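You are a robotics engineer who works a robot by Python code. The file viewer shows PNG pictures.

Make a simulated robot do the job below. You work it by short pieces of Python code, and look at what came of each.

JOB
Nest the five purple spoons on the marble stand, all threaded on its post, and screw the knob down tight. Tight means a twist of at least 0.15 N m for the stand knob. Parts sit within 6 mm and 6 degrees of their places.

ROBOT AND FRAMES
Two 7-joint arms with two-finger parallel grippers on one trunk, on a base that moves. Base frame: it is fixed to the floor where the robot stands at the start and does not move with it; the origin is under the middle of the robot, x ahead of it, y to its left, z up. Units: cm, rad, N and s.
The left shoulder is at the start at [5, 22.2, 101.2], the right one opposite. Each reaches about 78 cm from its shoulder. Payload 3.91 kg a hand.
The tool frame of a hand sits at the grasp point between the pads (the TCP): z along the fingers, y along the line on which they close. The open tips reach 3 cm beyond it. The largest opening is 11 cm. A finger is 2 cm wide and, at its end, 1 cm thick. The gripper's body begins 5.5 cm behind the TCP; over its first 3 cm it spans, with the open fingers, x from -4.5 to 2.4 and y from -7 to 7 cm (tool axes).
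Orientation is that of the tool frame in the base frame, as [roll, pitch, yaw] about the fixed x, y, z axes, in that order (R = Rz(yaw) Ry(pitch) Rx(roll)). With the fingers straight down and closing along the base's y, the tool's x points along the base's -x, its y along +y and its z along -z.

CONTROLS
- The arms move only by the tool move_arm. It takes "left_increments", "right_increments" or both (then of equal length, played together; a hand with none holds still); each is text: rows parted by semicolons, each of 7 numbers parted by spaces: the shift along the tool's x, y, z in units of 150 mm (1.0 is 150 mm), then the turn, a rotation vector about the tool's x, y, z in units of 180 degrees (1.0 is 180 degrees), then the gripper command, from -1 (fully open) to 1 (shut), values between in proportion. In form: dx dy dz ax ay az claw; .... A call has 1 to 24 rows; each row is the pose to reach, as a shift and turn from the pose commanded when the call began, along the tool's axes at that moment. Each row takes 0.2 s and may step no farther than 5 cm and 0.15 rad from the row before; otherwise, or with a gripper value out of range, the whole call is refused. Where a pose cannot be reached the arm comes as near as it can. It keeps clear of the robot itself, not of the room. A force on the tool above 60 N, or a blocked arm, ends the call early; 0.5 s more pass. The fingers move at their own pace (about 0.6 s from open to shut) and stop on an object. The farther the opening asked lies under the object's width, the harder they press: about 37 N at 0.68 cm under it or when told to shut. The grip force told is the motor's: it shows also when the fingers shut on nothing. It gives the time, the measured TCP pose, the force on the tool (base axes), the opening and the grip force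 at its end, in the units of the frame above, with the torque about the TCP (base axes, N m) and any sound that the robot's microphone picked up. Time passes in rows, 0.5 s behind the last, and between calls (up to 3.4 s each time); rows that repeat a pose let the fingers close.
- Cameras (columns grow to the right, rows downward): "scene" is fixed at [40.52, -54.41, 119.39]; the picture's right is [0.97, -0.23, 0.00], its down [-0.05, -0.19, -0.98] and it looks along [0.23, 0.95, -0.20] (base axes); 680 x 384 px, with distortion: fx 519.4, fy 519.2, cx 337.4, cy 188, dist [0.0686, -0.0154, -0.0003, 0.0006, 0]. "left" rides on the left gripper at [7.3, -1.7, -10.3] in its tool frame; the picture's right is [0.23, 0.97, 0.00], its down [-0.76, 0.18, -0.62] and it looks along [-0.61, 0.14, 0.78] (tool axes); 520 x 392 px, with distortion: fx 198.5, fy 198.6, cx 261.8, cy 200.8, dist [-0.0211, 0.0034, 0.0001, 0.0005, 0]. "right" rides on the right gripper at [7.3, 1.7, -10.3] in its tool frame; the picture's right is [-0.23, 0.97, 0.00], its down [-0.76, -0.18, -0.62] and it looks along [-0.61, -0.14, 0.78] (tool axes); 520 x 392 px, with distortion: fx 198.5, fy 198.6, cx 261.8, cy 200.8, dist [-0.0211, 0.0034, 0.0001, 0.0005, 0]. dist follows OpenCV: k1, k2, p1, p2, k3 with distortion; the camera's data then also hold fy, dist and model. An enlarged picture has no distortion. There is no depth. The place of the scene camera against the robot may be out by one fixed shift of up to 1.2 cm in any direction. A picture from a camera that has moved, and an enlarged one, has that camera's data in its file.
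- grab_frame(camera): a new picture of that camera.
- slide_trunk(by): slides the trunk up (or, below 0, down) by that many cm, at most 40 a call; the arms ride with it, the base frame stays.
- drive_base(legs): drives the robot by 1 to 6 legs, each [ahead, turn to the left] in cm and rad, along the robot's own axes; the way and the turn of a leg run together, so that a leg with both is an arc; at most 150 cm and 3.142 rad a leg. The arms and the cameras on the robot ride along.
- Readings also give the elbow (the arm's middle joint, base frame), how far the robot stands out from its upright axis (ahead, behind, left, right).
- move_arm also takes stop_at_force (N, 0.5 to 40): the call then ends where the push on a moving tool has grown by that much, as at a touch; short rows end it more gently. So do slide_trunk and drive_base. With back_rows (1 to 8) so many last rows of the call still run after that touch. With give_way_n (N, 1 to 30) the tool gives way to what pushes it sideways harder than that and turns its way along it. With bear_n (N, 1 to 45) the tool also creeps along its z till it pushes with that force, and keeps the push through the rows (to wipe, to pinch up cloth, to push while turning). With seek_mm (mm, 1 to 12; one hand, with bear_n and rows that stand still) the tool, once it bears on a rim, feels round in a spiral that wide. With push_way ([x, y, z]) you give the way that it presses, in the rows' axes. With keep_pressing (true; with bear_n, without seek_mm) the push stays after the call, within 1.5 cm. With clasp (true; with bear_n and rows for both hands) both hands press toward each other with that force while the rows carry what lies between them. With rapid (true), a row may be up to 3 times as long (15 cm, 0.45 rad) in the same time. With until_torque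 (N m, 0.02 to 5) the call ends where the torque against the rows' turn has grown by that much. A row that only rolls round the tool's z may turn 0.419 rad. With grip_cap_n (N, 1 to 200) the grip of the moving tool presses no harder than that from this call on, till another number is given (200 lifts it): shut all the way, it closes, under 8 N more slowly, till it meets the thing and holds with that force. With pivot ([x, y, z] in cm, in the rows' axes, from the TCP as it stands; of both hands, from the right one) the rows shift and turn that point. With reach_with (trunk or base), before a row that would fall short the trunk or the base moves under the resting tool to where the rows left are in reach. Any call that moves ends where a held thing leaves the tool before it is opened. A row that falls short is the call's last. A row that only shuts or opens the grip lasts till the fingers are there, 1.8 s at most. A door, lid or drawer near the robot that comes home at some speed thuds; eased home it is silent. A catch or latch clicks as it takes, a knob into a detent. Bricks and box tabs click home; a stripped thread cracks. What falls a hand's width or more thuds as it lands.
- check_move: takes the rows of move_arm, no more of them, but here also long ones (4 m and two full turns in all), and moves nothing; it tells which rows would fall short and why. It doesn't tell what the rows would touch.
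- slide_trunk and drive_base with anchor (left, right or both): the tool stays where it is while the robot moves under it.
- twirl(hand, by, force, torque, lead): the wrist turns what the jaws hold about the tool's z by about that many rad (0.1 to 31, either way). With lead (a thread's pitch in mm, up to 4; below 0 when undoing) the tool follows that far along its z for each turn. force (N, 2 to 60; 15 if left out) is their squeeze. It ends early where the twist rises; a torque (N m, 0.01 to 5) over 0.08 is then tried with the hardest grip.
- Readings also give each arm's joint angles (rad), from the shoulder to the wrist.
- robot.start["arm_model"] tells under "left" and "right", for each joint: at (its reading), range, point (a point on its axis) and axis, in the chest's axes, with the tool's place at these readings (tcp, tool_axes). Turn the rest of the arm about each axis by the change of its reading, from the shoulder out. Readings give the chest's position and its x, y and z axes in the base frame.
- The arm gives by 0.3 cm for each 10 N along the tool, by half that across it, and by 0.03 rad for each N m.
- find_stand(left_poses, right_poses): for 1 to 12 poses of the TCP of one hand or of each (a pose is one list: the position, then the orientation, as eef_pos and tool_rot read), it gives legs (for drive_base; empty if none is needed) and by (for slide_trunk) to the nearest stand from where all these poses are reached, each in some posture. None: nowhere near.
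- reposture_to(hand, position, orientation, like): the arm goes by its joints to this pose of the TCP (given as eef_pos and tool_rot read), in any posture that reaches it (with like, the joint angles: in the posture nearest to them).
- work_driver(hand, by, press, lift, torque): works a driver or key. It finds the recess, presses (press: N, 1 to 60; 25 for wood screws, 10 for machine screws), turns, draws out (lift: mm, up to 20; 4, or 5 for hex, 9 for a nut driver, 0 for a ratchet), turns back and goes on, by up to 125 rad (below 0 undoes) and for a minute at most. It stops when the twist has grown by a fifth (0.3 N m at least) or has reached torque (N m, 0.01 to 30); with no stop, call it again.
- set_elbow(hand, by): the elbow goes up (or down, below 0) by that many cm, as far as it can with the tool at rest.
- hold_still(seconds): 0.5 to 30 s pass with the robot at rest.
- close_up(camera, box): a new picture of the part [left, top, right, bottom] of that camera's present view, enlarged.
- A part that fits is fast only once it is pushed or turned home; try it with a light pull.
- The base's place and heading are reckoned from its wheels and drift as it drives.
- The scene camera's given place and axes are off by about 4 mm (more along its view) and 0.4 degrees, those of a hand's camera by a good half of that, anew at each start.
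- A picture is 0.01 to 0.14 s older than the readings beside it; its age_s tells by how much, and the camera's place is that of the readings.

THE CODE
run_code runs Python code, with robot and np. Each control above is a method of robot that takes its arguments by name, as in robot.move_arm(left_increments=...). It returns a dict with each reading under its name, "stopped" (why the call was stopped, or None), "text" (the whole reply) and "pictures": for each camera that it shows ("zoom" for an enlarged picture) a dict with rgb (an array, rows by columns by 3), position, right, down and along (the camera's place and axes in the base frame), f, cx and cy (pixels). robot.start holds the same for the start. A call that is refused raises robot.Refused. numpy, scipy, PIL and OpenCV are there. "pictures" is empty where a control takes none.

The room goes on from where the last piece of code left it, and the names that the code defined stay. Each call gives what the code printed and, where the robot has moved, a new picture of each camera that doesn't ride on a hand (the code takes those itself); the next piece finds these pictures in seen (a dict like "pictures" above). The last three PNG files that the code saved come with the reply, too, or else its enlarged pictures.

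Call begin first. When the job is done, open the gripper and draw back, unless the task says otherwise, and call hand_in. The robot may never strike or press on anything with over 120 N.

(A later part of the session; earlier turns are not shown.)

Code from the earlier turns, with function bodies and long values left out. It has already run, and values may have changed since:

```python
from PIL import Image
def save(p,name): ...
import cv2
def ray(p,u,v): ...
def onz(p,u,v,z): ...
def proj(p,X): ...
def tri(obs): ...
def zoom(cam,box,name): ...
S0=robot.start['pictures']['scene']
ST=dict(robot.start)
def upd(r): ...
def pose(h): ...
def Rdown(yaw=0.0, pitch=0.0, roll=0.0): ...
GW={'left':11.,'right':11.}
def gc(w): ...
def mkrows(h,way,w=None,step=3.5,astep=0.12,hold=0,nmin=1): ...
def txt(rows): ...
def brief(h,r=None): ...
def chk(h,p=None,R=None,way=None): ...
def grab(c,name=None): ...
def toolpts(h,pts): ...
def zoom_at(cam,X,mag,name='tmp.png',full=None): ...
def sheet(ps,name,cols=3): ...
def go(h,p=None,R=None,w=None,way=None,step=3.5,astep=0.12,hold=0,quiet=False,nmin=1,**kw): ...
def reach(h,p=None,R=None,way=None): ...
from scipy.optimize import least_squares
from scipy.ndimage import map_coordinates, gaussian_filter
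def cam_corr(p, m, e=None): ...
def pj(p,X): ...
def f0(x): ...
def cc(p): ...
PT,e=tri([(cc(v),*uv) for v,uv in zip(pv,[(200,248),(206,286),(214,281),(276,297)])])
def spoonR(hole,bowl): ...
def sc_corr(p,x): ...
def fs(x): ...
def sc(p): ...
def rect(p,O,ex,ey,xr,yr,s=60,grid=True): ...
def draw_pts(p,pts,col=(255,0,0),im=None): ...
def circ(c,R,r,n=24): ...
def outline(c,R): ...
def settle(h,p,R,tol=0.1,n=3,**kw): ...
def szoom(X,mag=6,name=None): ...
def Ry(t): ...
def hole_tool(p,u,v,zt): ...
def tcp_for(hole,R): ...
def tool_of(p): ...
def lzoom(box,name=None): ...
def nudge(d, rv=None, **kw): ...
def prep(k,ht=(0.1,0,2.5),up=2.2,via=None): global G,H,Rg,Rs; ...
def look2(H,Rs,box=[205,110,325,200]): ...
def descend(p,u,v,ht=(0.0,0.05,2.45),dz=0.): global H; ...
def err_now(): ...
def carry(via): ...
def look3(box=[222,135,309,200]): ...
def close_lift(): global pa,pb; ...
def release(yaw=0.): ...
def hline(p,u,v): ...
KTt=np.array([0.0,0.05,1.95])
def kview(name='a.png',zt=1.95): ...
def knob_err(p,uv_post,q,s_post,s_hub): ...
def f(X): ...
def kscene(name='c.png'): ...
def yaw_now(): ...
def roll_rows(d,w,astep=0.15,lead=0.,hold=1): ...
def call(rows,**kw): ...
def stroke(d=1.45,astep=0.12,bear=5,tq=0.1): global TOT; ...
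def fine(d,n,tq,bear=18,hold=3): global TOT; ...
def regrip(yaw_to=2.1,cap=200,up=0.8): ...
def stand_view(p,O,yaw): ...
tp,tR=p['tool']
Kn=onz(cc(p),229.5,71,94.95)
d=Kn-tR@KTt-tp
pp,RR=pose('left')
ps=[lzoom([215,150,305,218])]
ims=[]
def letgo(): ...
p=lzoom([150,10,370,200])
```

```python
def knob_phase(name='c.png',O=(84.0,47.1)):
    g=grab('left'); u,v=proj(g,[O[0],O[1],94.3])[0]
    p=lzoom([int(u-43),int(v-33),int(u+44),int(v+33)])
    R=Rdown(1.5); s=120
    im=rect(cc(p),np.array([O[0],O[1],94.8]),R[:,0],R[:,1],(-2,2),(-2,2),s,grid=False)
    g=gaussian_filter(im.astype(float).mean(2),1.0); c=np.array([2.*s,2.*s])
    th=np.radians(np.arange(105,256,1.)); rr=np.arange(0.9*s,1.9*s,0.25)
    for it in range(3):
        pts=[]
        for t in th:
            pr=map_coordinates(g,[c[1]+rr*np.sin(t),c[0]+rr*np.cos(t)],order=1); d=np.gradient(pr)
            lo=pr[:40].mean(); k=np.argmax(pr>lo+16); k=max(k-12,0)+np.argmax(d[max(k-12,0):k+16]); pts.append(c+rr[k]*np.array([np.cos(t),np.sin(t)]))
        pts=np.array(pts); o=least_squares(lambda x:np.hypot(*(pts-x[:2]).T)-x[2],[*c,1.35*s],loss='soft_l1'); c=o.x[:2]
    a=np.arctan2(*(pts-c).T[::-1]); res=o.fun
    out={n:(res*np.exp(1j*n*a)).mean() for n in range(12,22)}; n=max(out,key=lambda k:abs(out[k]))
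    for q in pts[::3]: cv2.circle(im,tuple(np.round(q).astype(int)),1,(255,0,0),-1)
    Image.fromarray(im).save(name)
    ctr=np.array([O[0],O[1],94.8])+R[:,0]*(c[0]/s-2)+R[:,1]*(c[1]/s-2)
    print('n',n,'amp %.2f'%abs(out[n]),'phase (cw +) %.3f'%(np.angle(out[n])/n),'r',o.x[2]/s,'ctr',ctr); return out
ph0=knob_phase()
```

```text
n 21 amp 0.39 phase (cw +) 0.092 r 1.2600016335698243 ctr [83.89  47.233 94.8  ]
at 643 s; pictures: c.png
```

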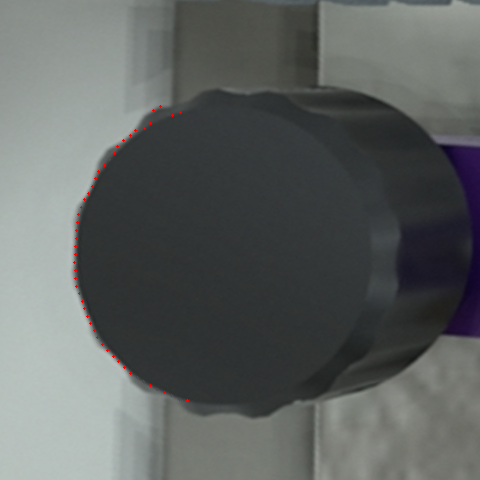

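```python
KREF=[np.array(Image.open('c.png'))]
def comb(PO,yaw,off=0.12,caps=(7,20,200)):
    Rc=Rdown(yaw); Gc=np.array([PO[0],PO[1],0.])+Rc[:,0]*5.6+Rc[:,1]*off; Gc[2]=94.4
    r=go('left',Gc+[0,0,4.5],Rc,w=3.6,step=1.2,hold=2,quiet=True)
    r=go('left',Gc+[0,0,1.8],Rc,step=0.5,hold=2,stop_at_force=3,quiet=True)
    if not r['stopped']: r=go('left',Gc,Rc,step=0.3,hold=3,stop_at_force=3)
    if r['stopped']: return
    for cap in caps: r=go('left',w=0,hold=6,grip_cap_n=cap)
    r=go('left',w=3.8,hold=3,quiet=True)
    pp,RR=pose('left')
    r=go('left',way=[(pp+[0,0,4.5],RR),([83.6,43.5,100.5],Rdown(1.5))],step=1.0,hold=3)
comb((83.9,47.18),1.497)
p=lzoom([150,10,370,200]); szoom(PT+[0,-5,-2.5],6,'b.png'); stand_view(p,(83.95,47.15),1.497)
knob_phase(); KREF.append(np.array(Image.open('c.png'))); Image.fromarray(np.hstack(KREF)).save('c.png')
```

```text
left pos [83.37, 41.52, 94.35] rot [-3.14, 0.005, -1.649] F [1.0, 0.2, -0.2] T [0.01, 0.0, 0.0] w 3.64 gf 0.0 elb [54.63, 43.58, 113.36] stopped: None
left pos [83.39, 41.52, 94.35] rot [-3.137, 0.004, -1.642] F [0.2, -0.7, 0.3] T [0.03, -0.05, -0.05] w 1.69 gf 5.5 elb [54.63, 43.58, 113.36] stopped: None
left pos [83.36, 41.52, 94.4] rot [-3.141, 0.007, -1.64] F [-0.8, 0.1, -0.3] T [-0.03, -0.13, 0.11] w 1.53 gf 17.5 elb [54.47, 43.92, 113.12] stopped: None
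left pos [83.38, 41.52, 94.4] rot [-3.141, 0.007, -1.638] F [-1.0, 0.2, -0.2] T [0.01, -0.03, 0.09] w 1.5 gf 36.7 elb [54.43, 43.92, 113.02] stopped: None
left pos [83.62, 43.71, 100.6] rot [-3.14, -0.001, -1.648] F [-1.0, 0.6, 0.0] T [-0.01, 0.0, -0.01] w 3.83 gf 0.1 elb [54.95, 43.3, 115.54] stopped: None
n 15 amp 0.36 phase (cw +) 0.041 r 1.2588184336959096 ctr [84.062 47.357 94.8  ]
at 661 s; pictures: scene, b.png, a.png, c.png
```

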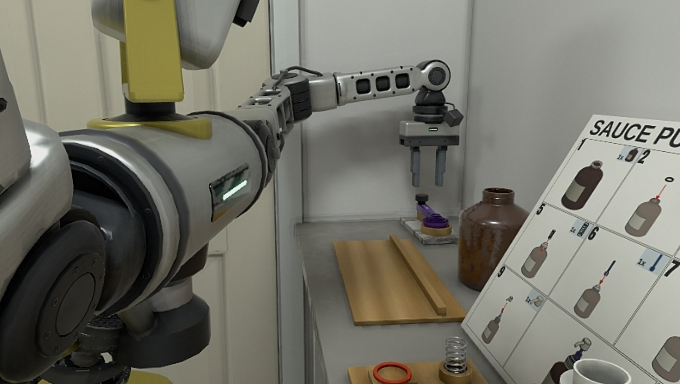

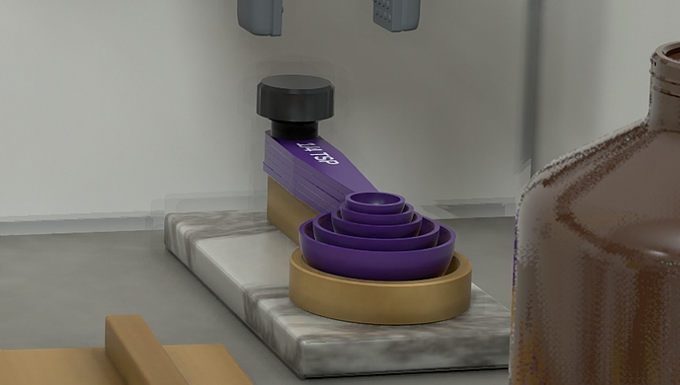

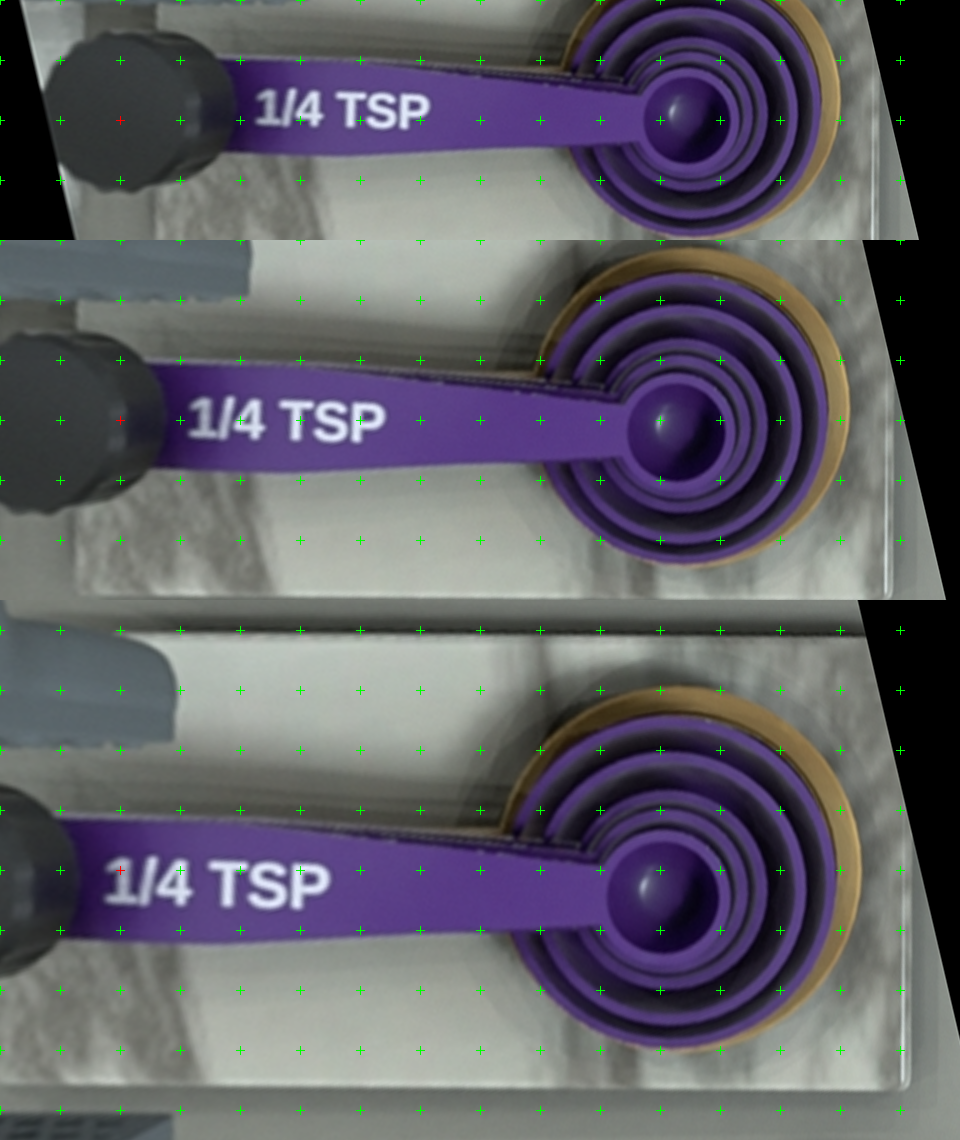

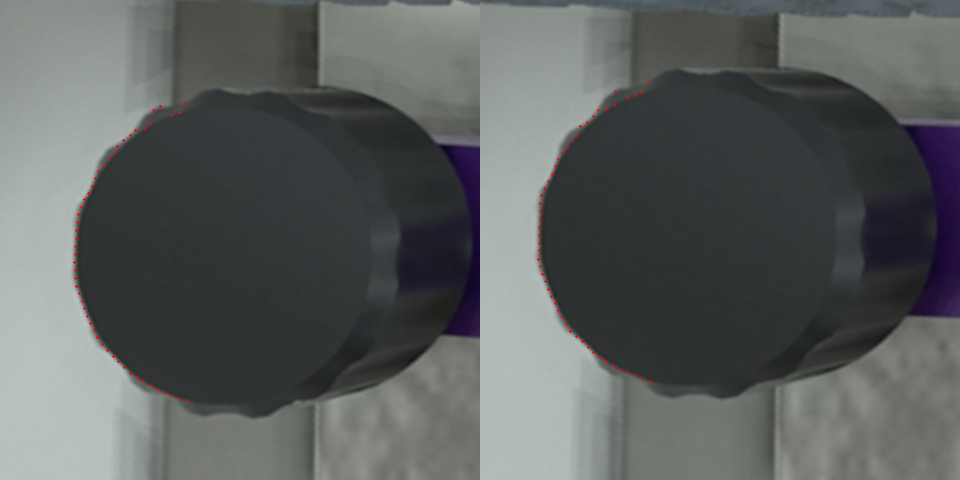

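```python
def take_knob(yaw=1.9):
    r=go('left',[84.0,47.2,99.1],Rdown(yaw),w=4.0,step=1.0,hold=3,quiet=True)
    r=go('left',[84.0,47.18,97.0],Rdown(yaw),step=0.3,hold=3,stop_at_force=3)
    return kview('a.png')
p=take_knob()
```

```text
left pos [83.86, 46.95, 97.03] rot [-3.14, 0.001, -1.248] F [0.2, -0.2, 0.3] T [0.0, 0.0, -0.03] w 4.0 gf 0.1 elb [55.76, 43.33, 114.52] stopped: None
at 665 s; pictures: scene, a.png
```

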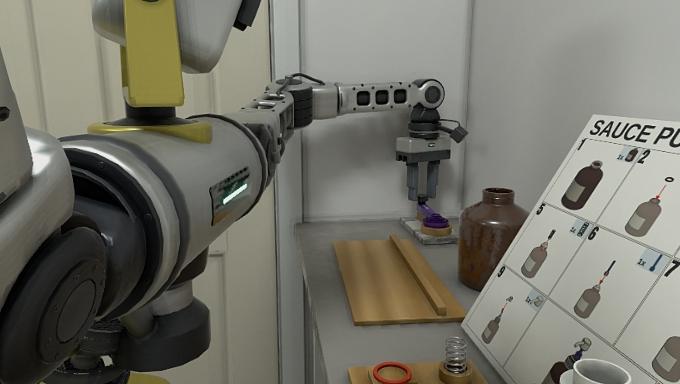

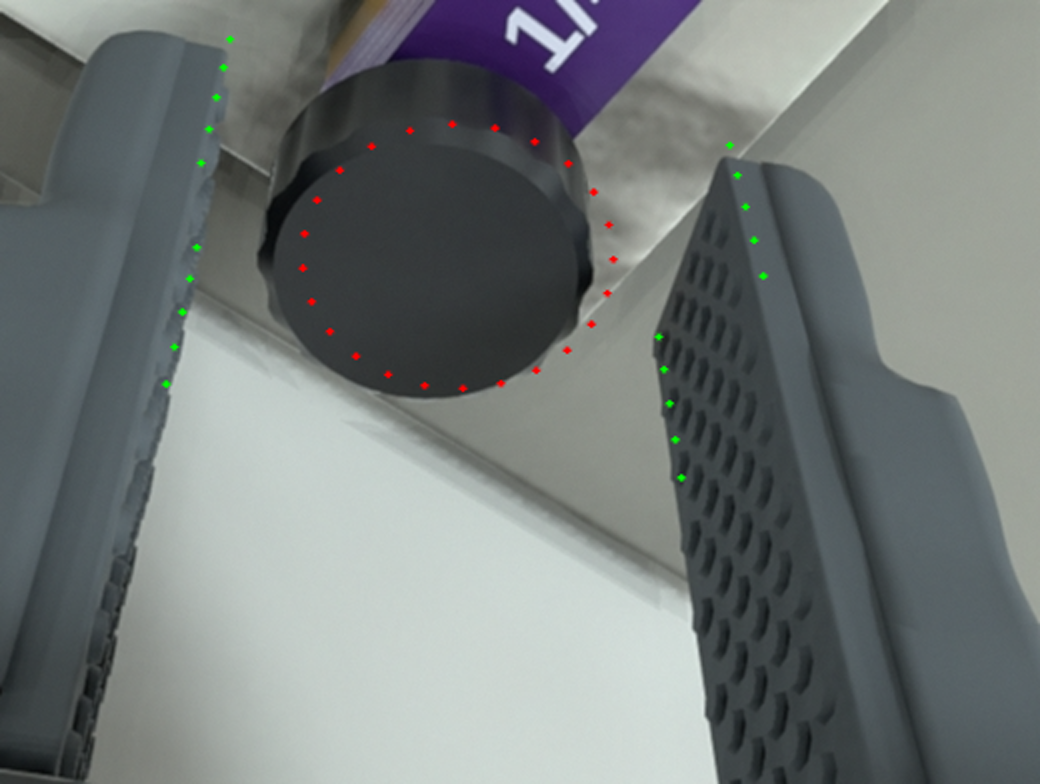

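```python
tp,tR=p['tool']; Kn=onz(cc(p),213.5,135,tp[2]-2.05); d=Kn-tR@np.array([0,0.03,2.05])-tp; print(d)
pp,RR=pose('left')
r=go('left',pp+[d[0],d[1],0],Rdown(1.63),astep=0.07,hold=3,stop_at_force=3)
GW['left']=0
call(txt([[0,0,0,0,0,0,1]]*3),grip_cap_n=38)
ps=[lzoom([215,150,305,218])]; ims=[]
for i in range(6):
    r=fine(0.007,2,0.4,bear=14,hold=6)
    q=szoom(PT+[0,-5,-2.5],6,None); ims.append(q['rgb'][170:340,280:490])
    if r['stopped'] or ST['left_torque'][2]>0.22: break
ps.append(lzoom([215,150,305,218])); sheet(ps,'a.png',2); Image.fromarray(np.hstack(ims)).save('b.png')
```

```text
[0.119 0.234 0.   ]
left pos [84.07, 47.2, 97.12] rot [3.14, 0.007, -1.503] F [-0.2, 0.5, -0.7] T [-0.05, 0.01, -0.04] w 4.0 gf 0.1 elb [55.74, 43.15, 114.38] stopped: None
yaw 1.64 pos [84.06, 47.2, 97.13] F [-1.5, -0.4, 0.1] T [0.0, -0.01, 0.0] w 2.63 elb [55.74, 43.15, 114.38] []
yaw 1.63 pos [84.03, 47.19, 97.11] F [0.4, 1.4, 14.4] T [0.1, 0.13, 0.07] w 2.63 elb [55.6, 43.34, 114.21] []
  turned 0.007 total 27.959
yaw 1.62 pos [84.05, 47.19, 97.11] F [-2.2, 1.3, 13.3] T [0.09, -0.01, 0.04] w 2.63 elb [55.42, 42.91, 114.12] []
  turned 0.008 total 27.967
yaw 1.62 pos [84.06, 47.19, 97.11] F [-2.7, 1.3, 14.1] T [0.06, -0.03, 0.06] w 2.63 elb [55.8, 43.05, 114.4] []
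  turned 0.003 total 27.970
yaw 1.61 pos [84.06, 47.19, 97.11] F [-1.5, 1.2, 13.3] T [0.06, 0.01, 0.05] w 2.63 elb [55.62, 43.05, 114.35] []
  turned 0.008 total 27.978
yaw 1.61 pos [84.06, 47.18, 97.1] F [-2.1, 1.4, 14.3] T [-0.05, -0.07, 0.17] w 2.63 elb [55.79, 43.01, 114.1] []
  turned 0.006 total 27.984
yaw 1.60 pos [84.06, 47.19, 97.09] F [-1.4, 1.0, 13.7] T [0.05, -0.01, 0.21] w 2.63 elb [55.28, 43.1, 114.09] []
  turned 0.002 total 27.986
at 683 s; pictures: scene, a.png, b.png
```

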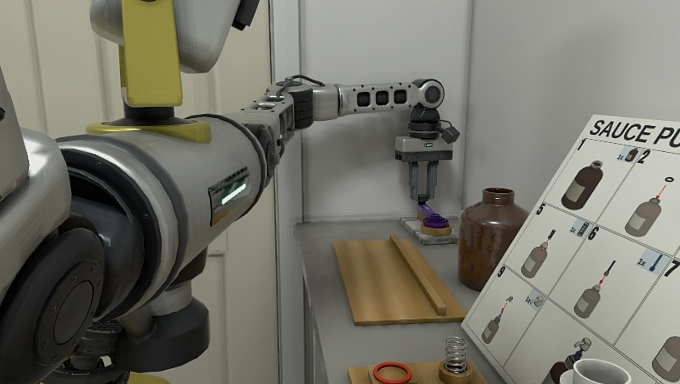

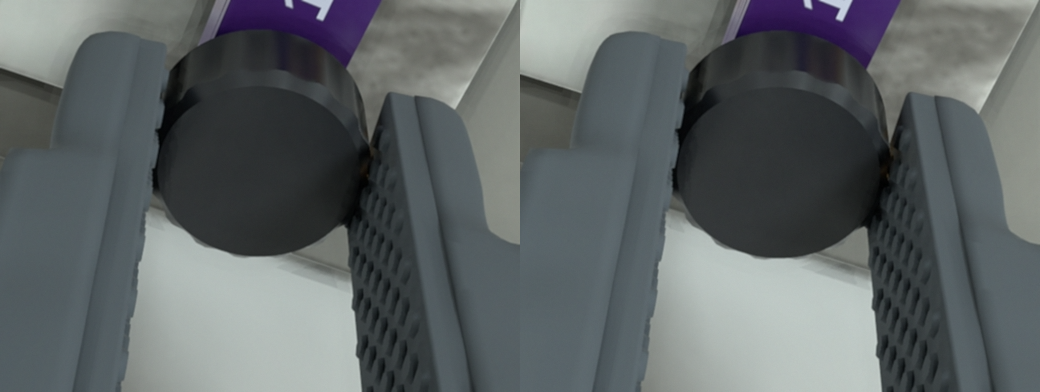

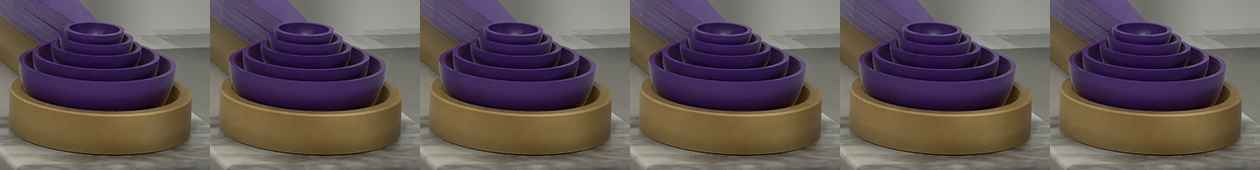

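```python
ims=[]
for i in range(3):
    r=fine(0.006,2,0.4,bear=14,hold=6)
    q=szoom(PT+[0,-5,-2.5],6,None); ims.append(q['rgb'][170:340,280:490])
    if r['stopped'] or ST['left_torque'][2]>0.28: break
Image.fromarray(np.hstack(ims)).save('b.png')
```

```text
yaw 1.60 pos [84.05, 47.18, 97.09] F [0.6, 0.2, 14.2] T [-0.03, -0.08, 0.33] w 2.64 elb [55.54, 43.19, 113.82] []
  turned 0.005 total 27.991
at 686 s; pictures: scene, b.png
```

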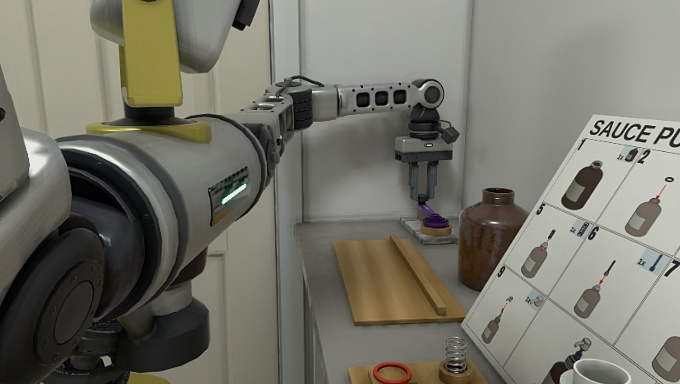

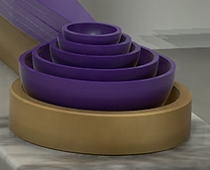

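```python
call(txt([[0,0,-0.2/15,0,0,0,gc(4)],[0,0,-0.35/15,0,0,0,gc(4)],[0,0,-0.4/15,0,0,0,gc(4)],[0,0,-1/15,0,0,0,gc(4)],[0,0,-2/15,0,0,0,gc(4)]])); GW['left']=4.0
pp,RR=pose('left')
go('left',way=[(pp+[0,0,1.5],RR),([83.6,43.5,100.5],Rdown(1.5))],step=1.2,hold=3)
p=lzoom([150,10,370,200]); szoom(PT+[0,-5,-2.5],6,'b.png'); stand_view(p,(84.0,47.2),1.497)
knob_phase(); KREF.append(np.array(Image.open('c.png'))); Image.fromarray(np.hstack(KREF)).save('c.png')
```

```text
yaw 1.59 pos [84.07, 47.03, 98.09] F [-0.7, 0.2, 0.0] T [-0.01, 0.01, 0.01] w 4.02 elb [55.73, 42.88, 114.81] []
left pos [83.48, 43.65, 100.49] rot [-3.14, 0.003, -1.637] F [-1.1, 0.3, -0.2] T [-0.01, 0.01, -0.03] w 4.02 gf 0.0 elb [55.12, 43.28, 115.6] stopped: None
n 15 amp 0.43 phase (cw +) 0.041 r 1.2562117508289357 ctr [83.946 47.211 94.8  ]
at 689 s; pictures: scene, b.png, a.png, c.png
```

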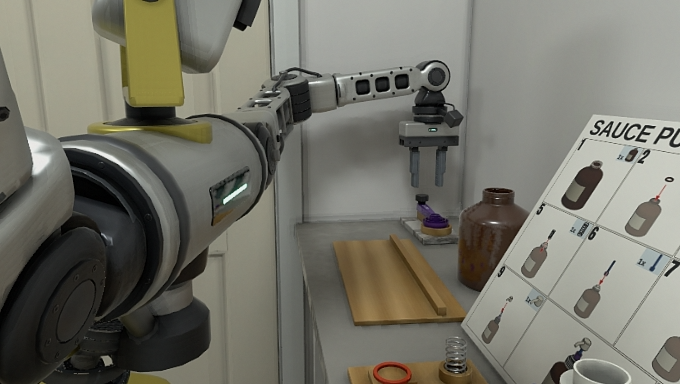

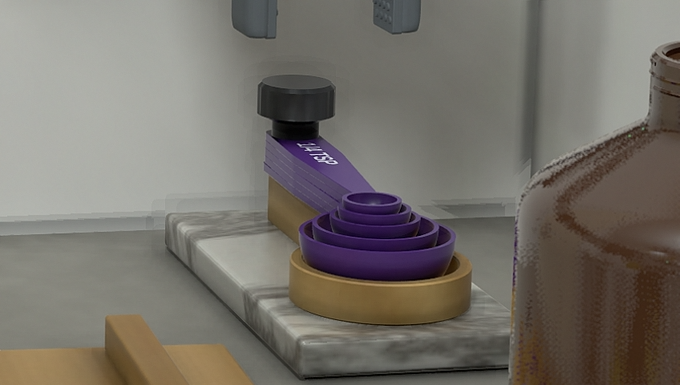

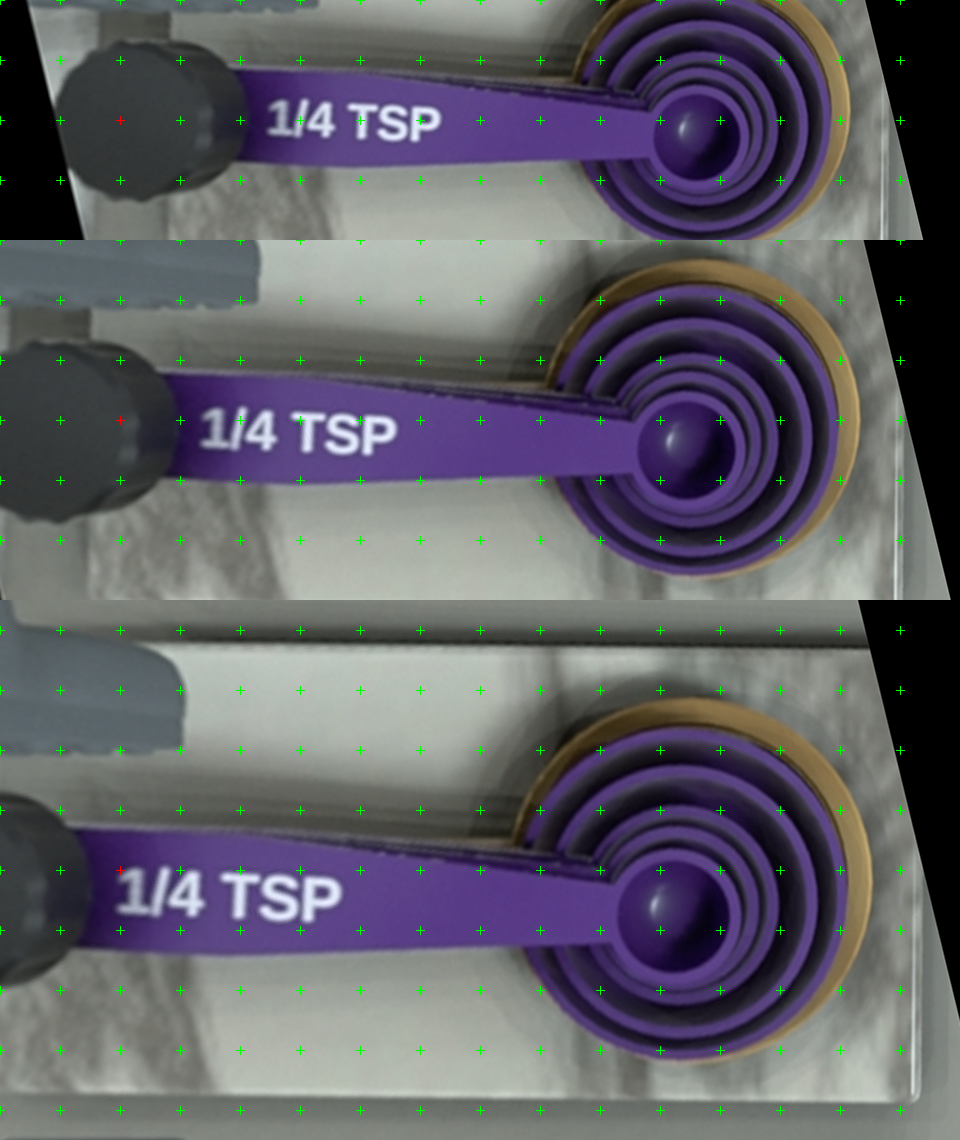

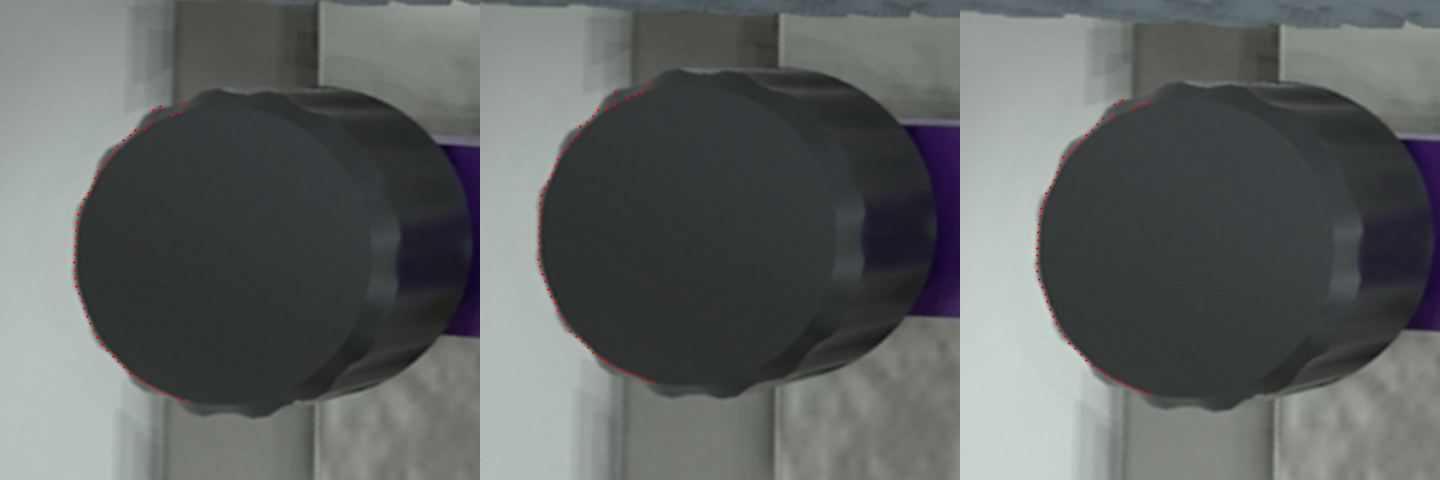

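```python
r=go('left',way=[([80,39,109],Rdown(1.1)),([68,27,113],Rdown(0.2))],step=3,hold=1)
r=go('left',w=11,hold=3)
r=upd(robot.hold_still(seconds=3))
szoom(PT+[0,-5,-2.5],6,'b.png'); grab('left','left.png')
S1=grab('scene'); Image.fromarray(np.hstack([S0['rgb'][:,290:],S1['rgb'][:,290:]])).save('a.png')
```

```text
left pos [68.04, 27.02, 112.87] rot [3.141, 0.001, -2.946] F [-0.1, 0.3, 1.3] T [0.0, 0.01, -0.02] w 4.02 gf 0.0 elb [44.32, 41.43, 124.67] stopped: None
left pos [68.06, 27.01, 112.87] rot [3.138, -0.002, -2.947] F [-0.5, 0.0, 0.9] T [0.06, 0.01, 0.0] w 11.0 gf 0.1 elb [44.42, 41.68, 124.37] stopped: None
at 697 s; pictures: scene, b.png, left.png, a.png
```

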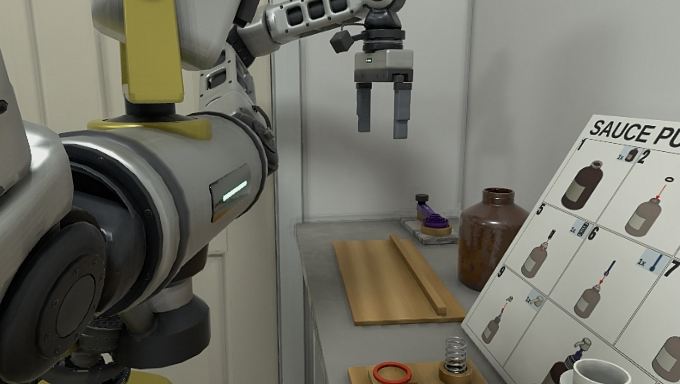

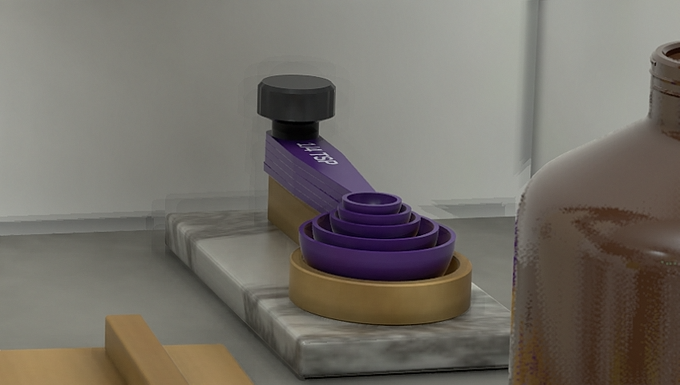

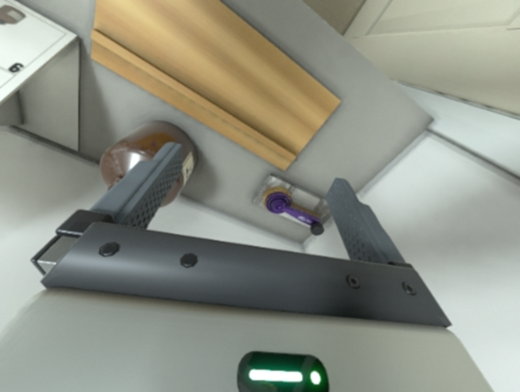

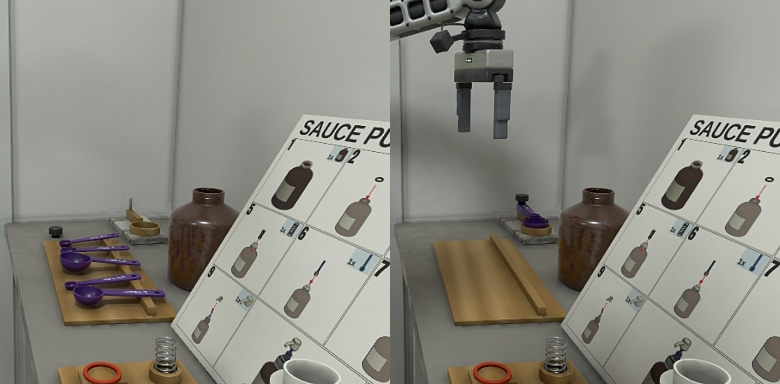

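Request:
hand_in()

```text
Handed in.
```

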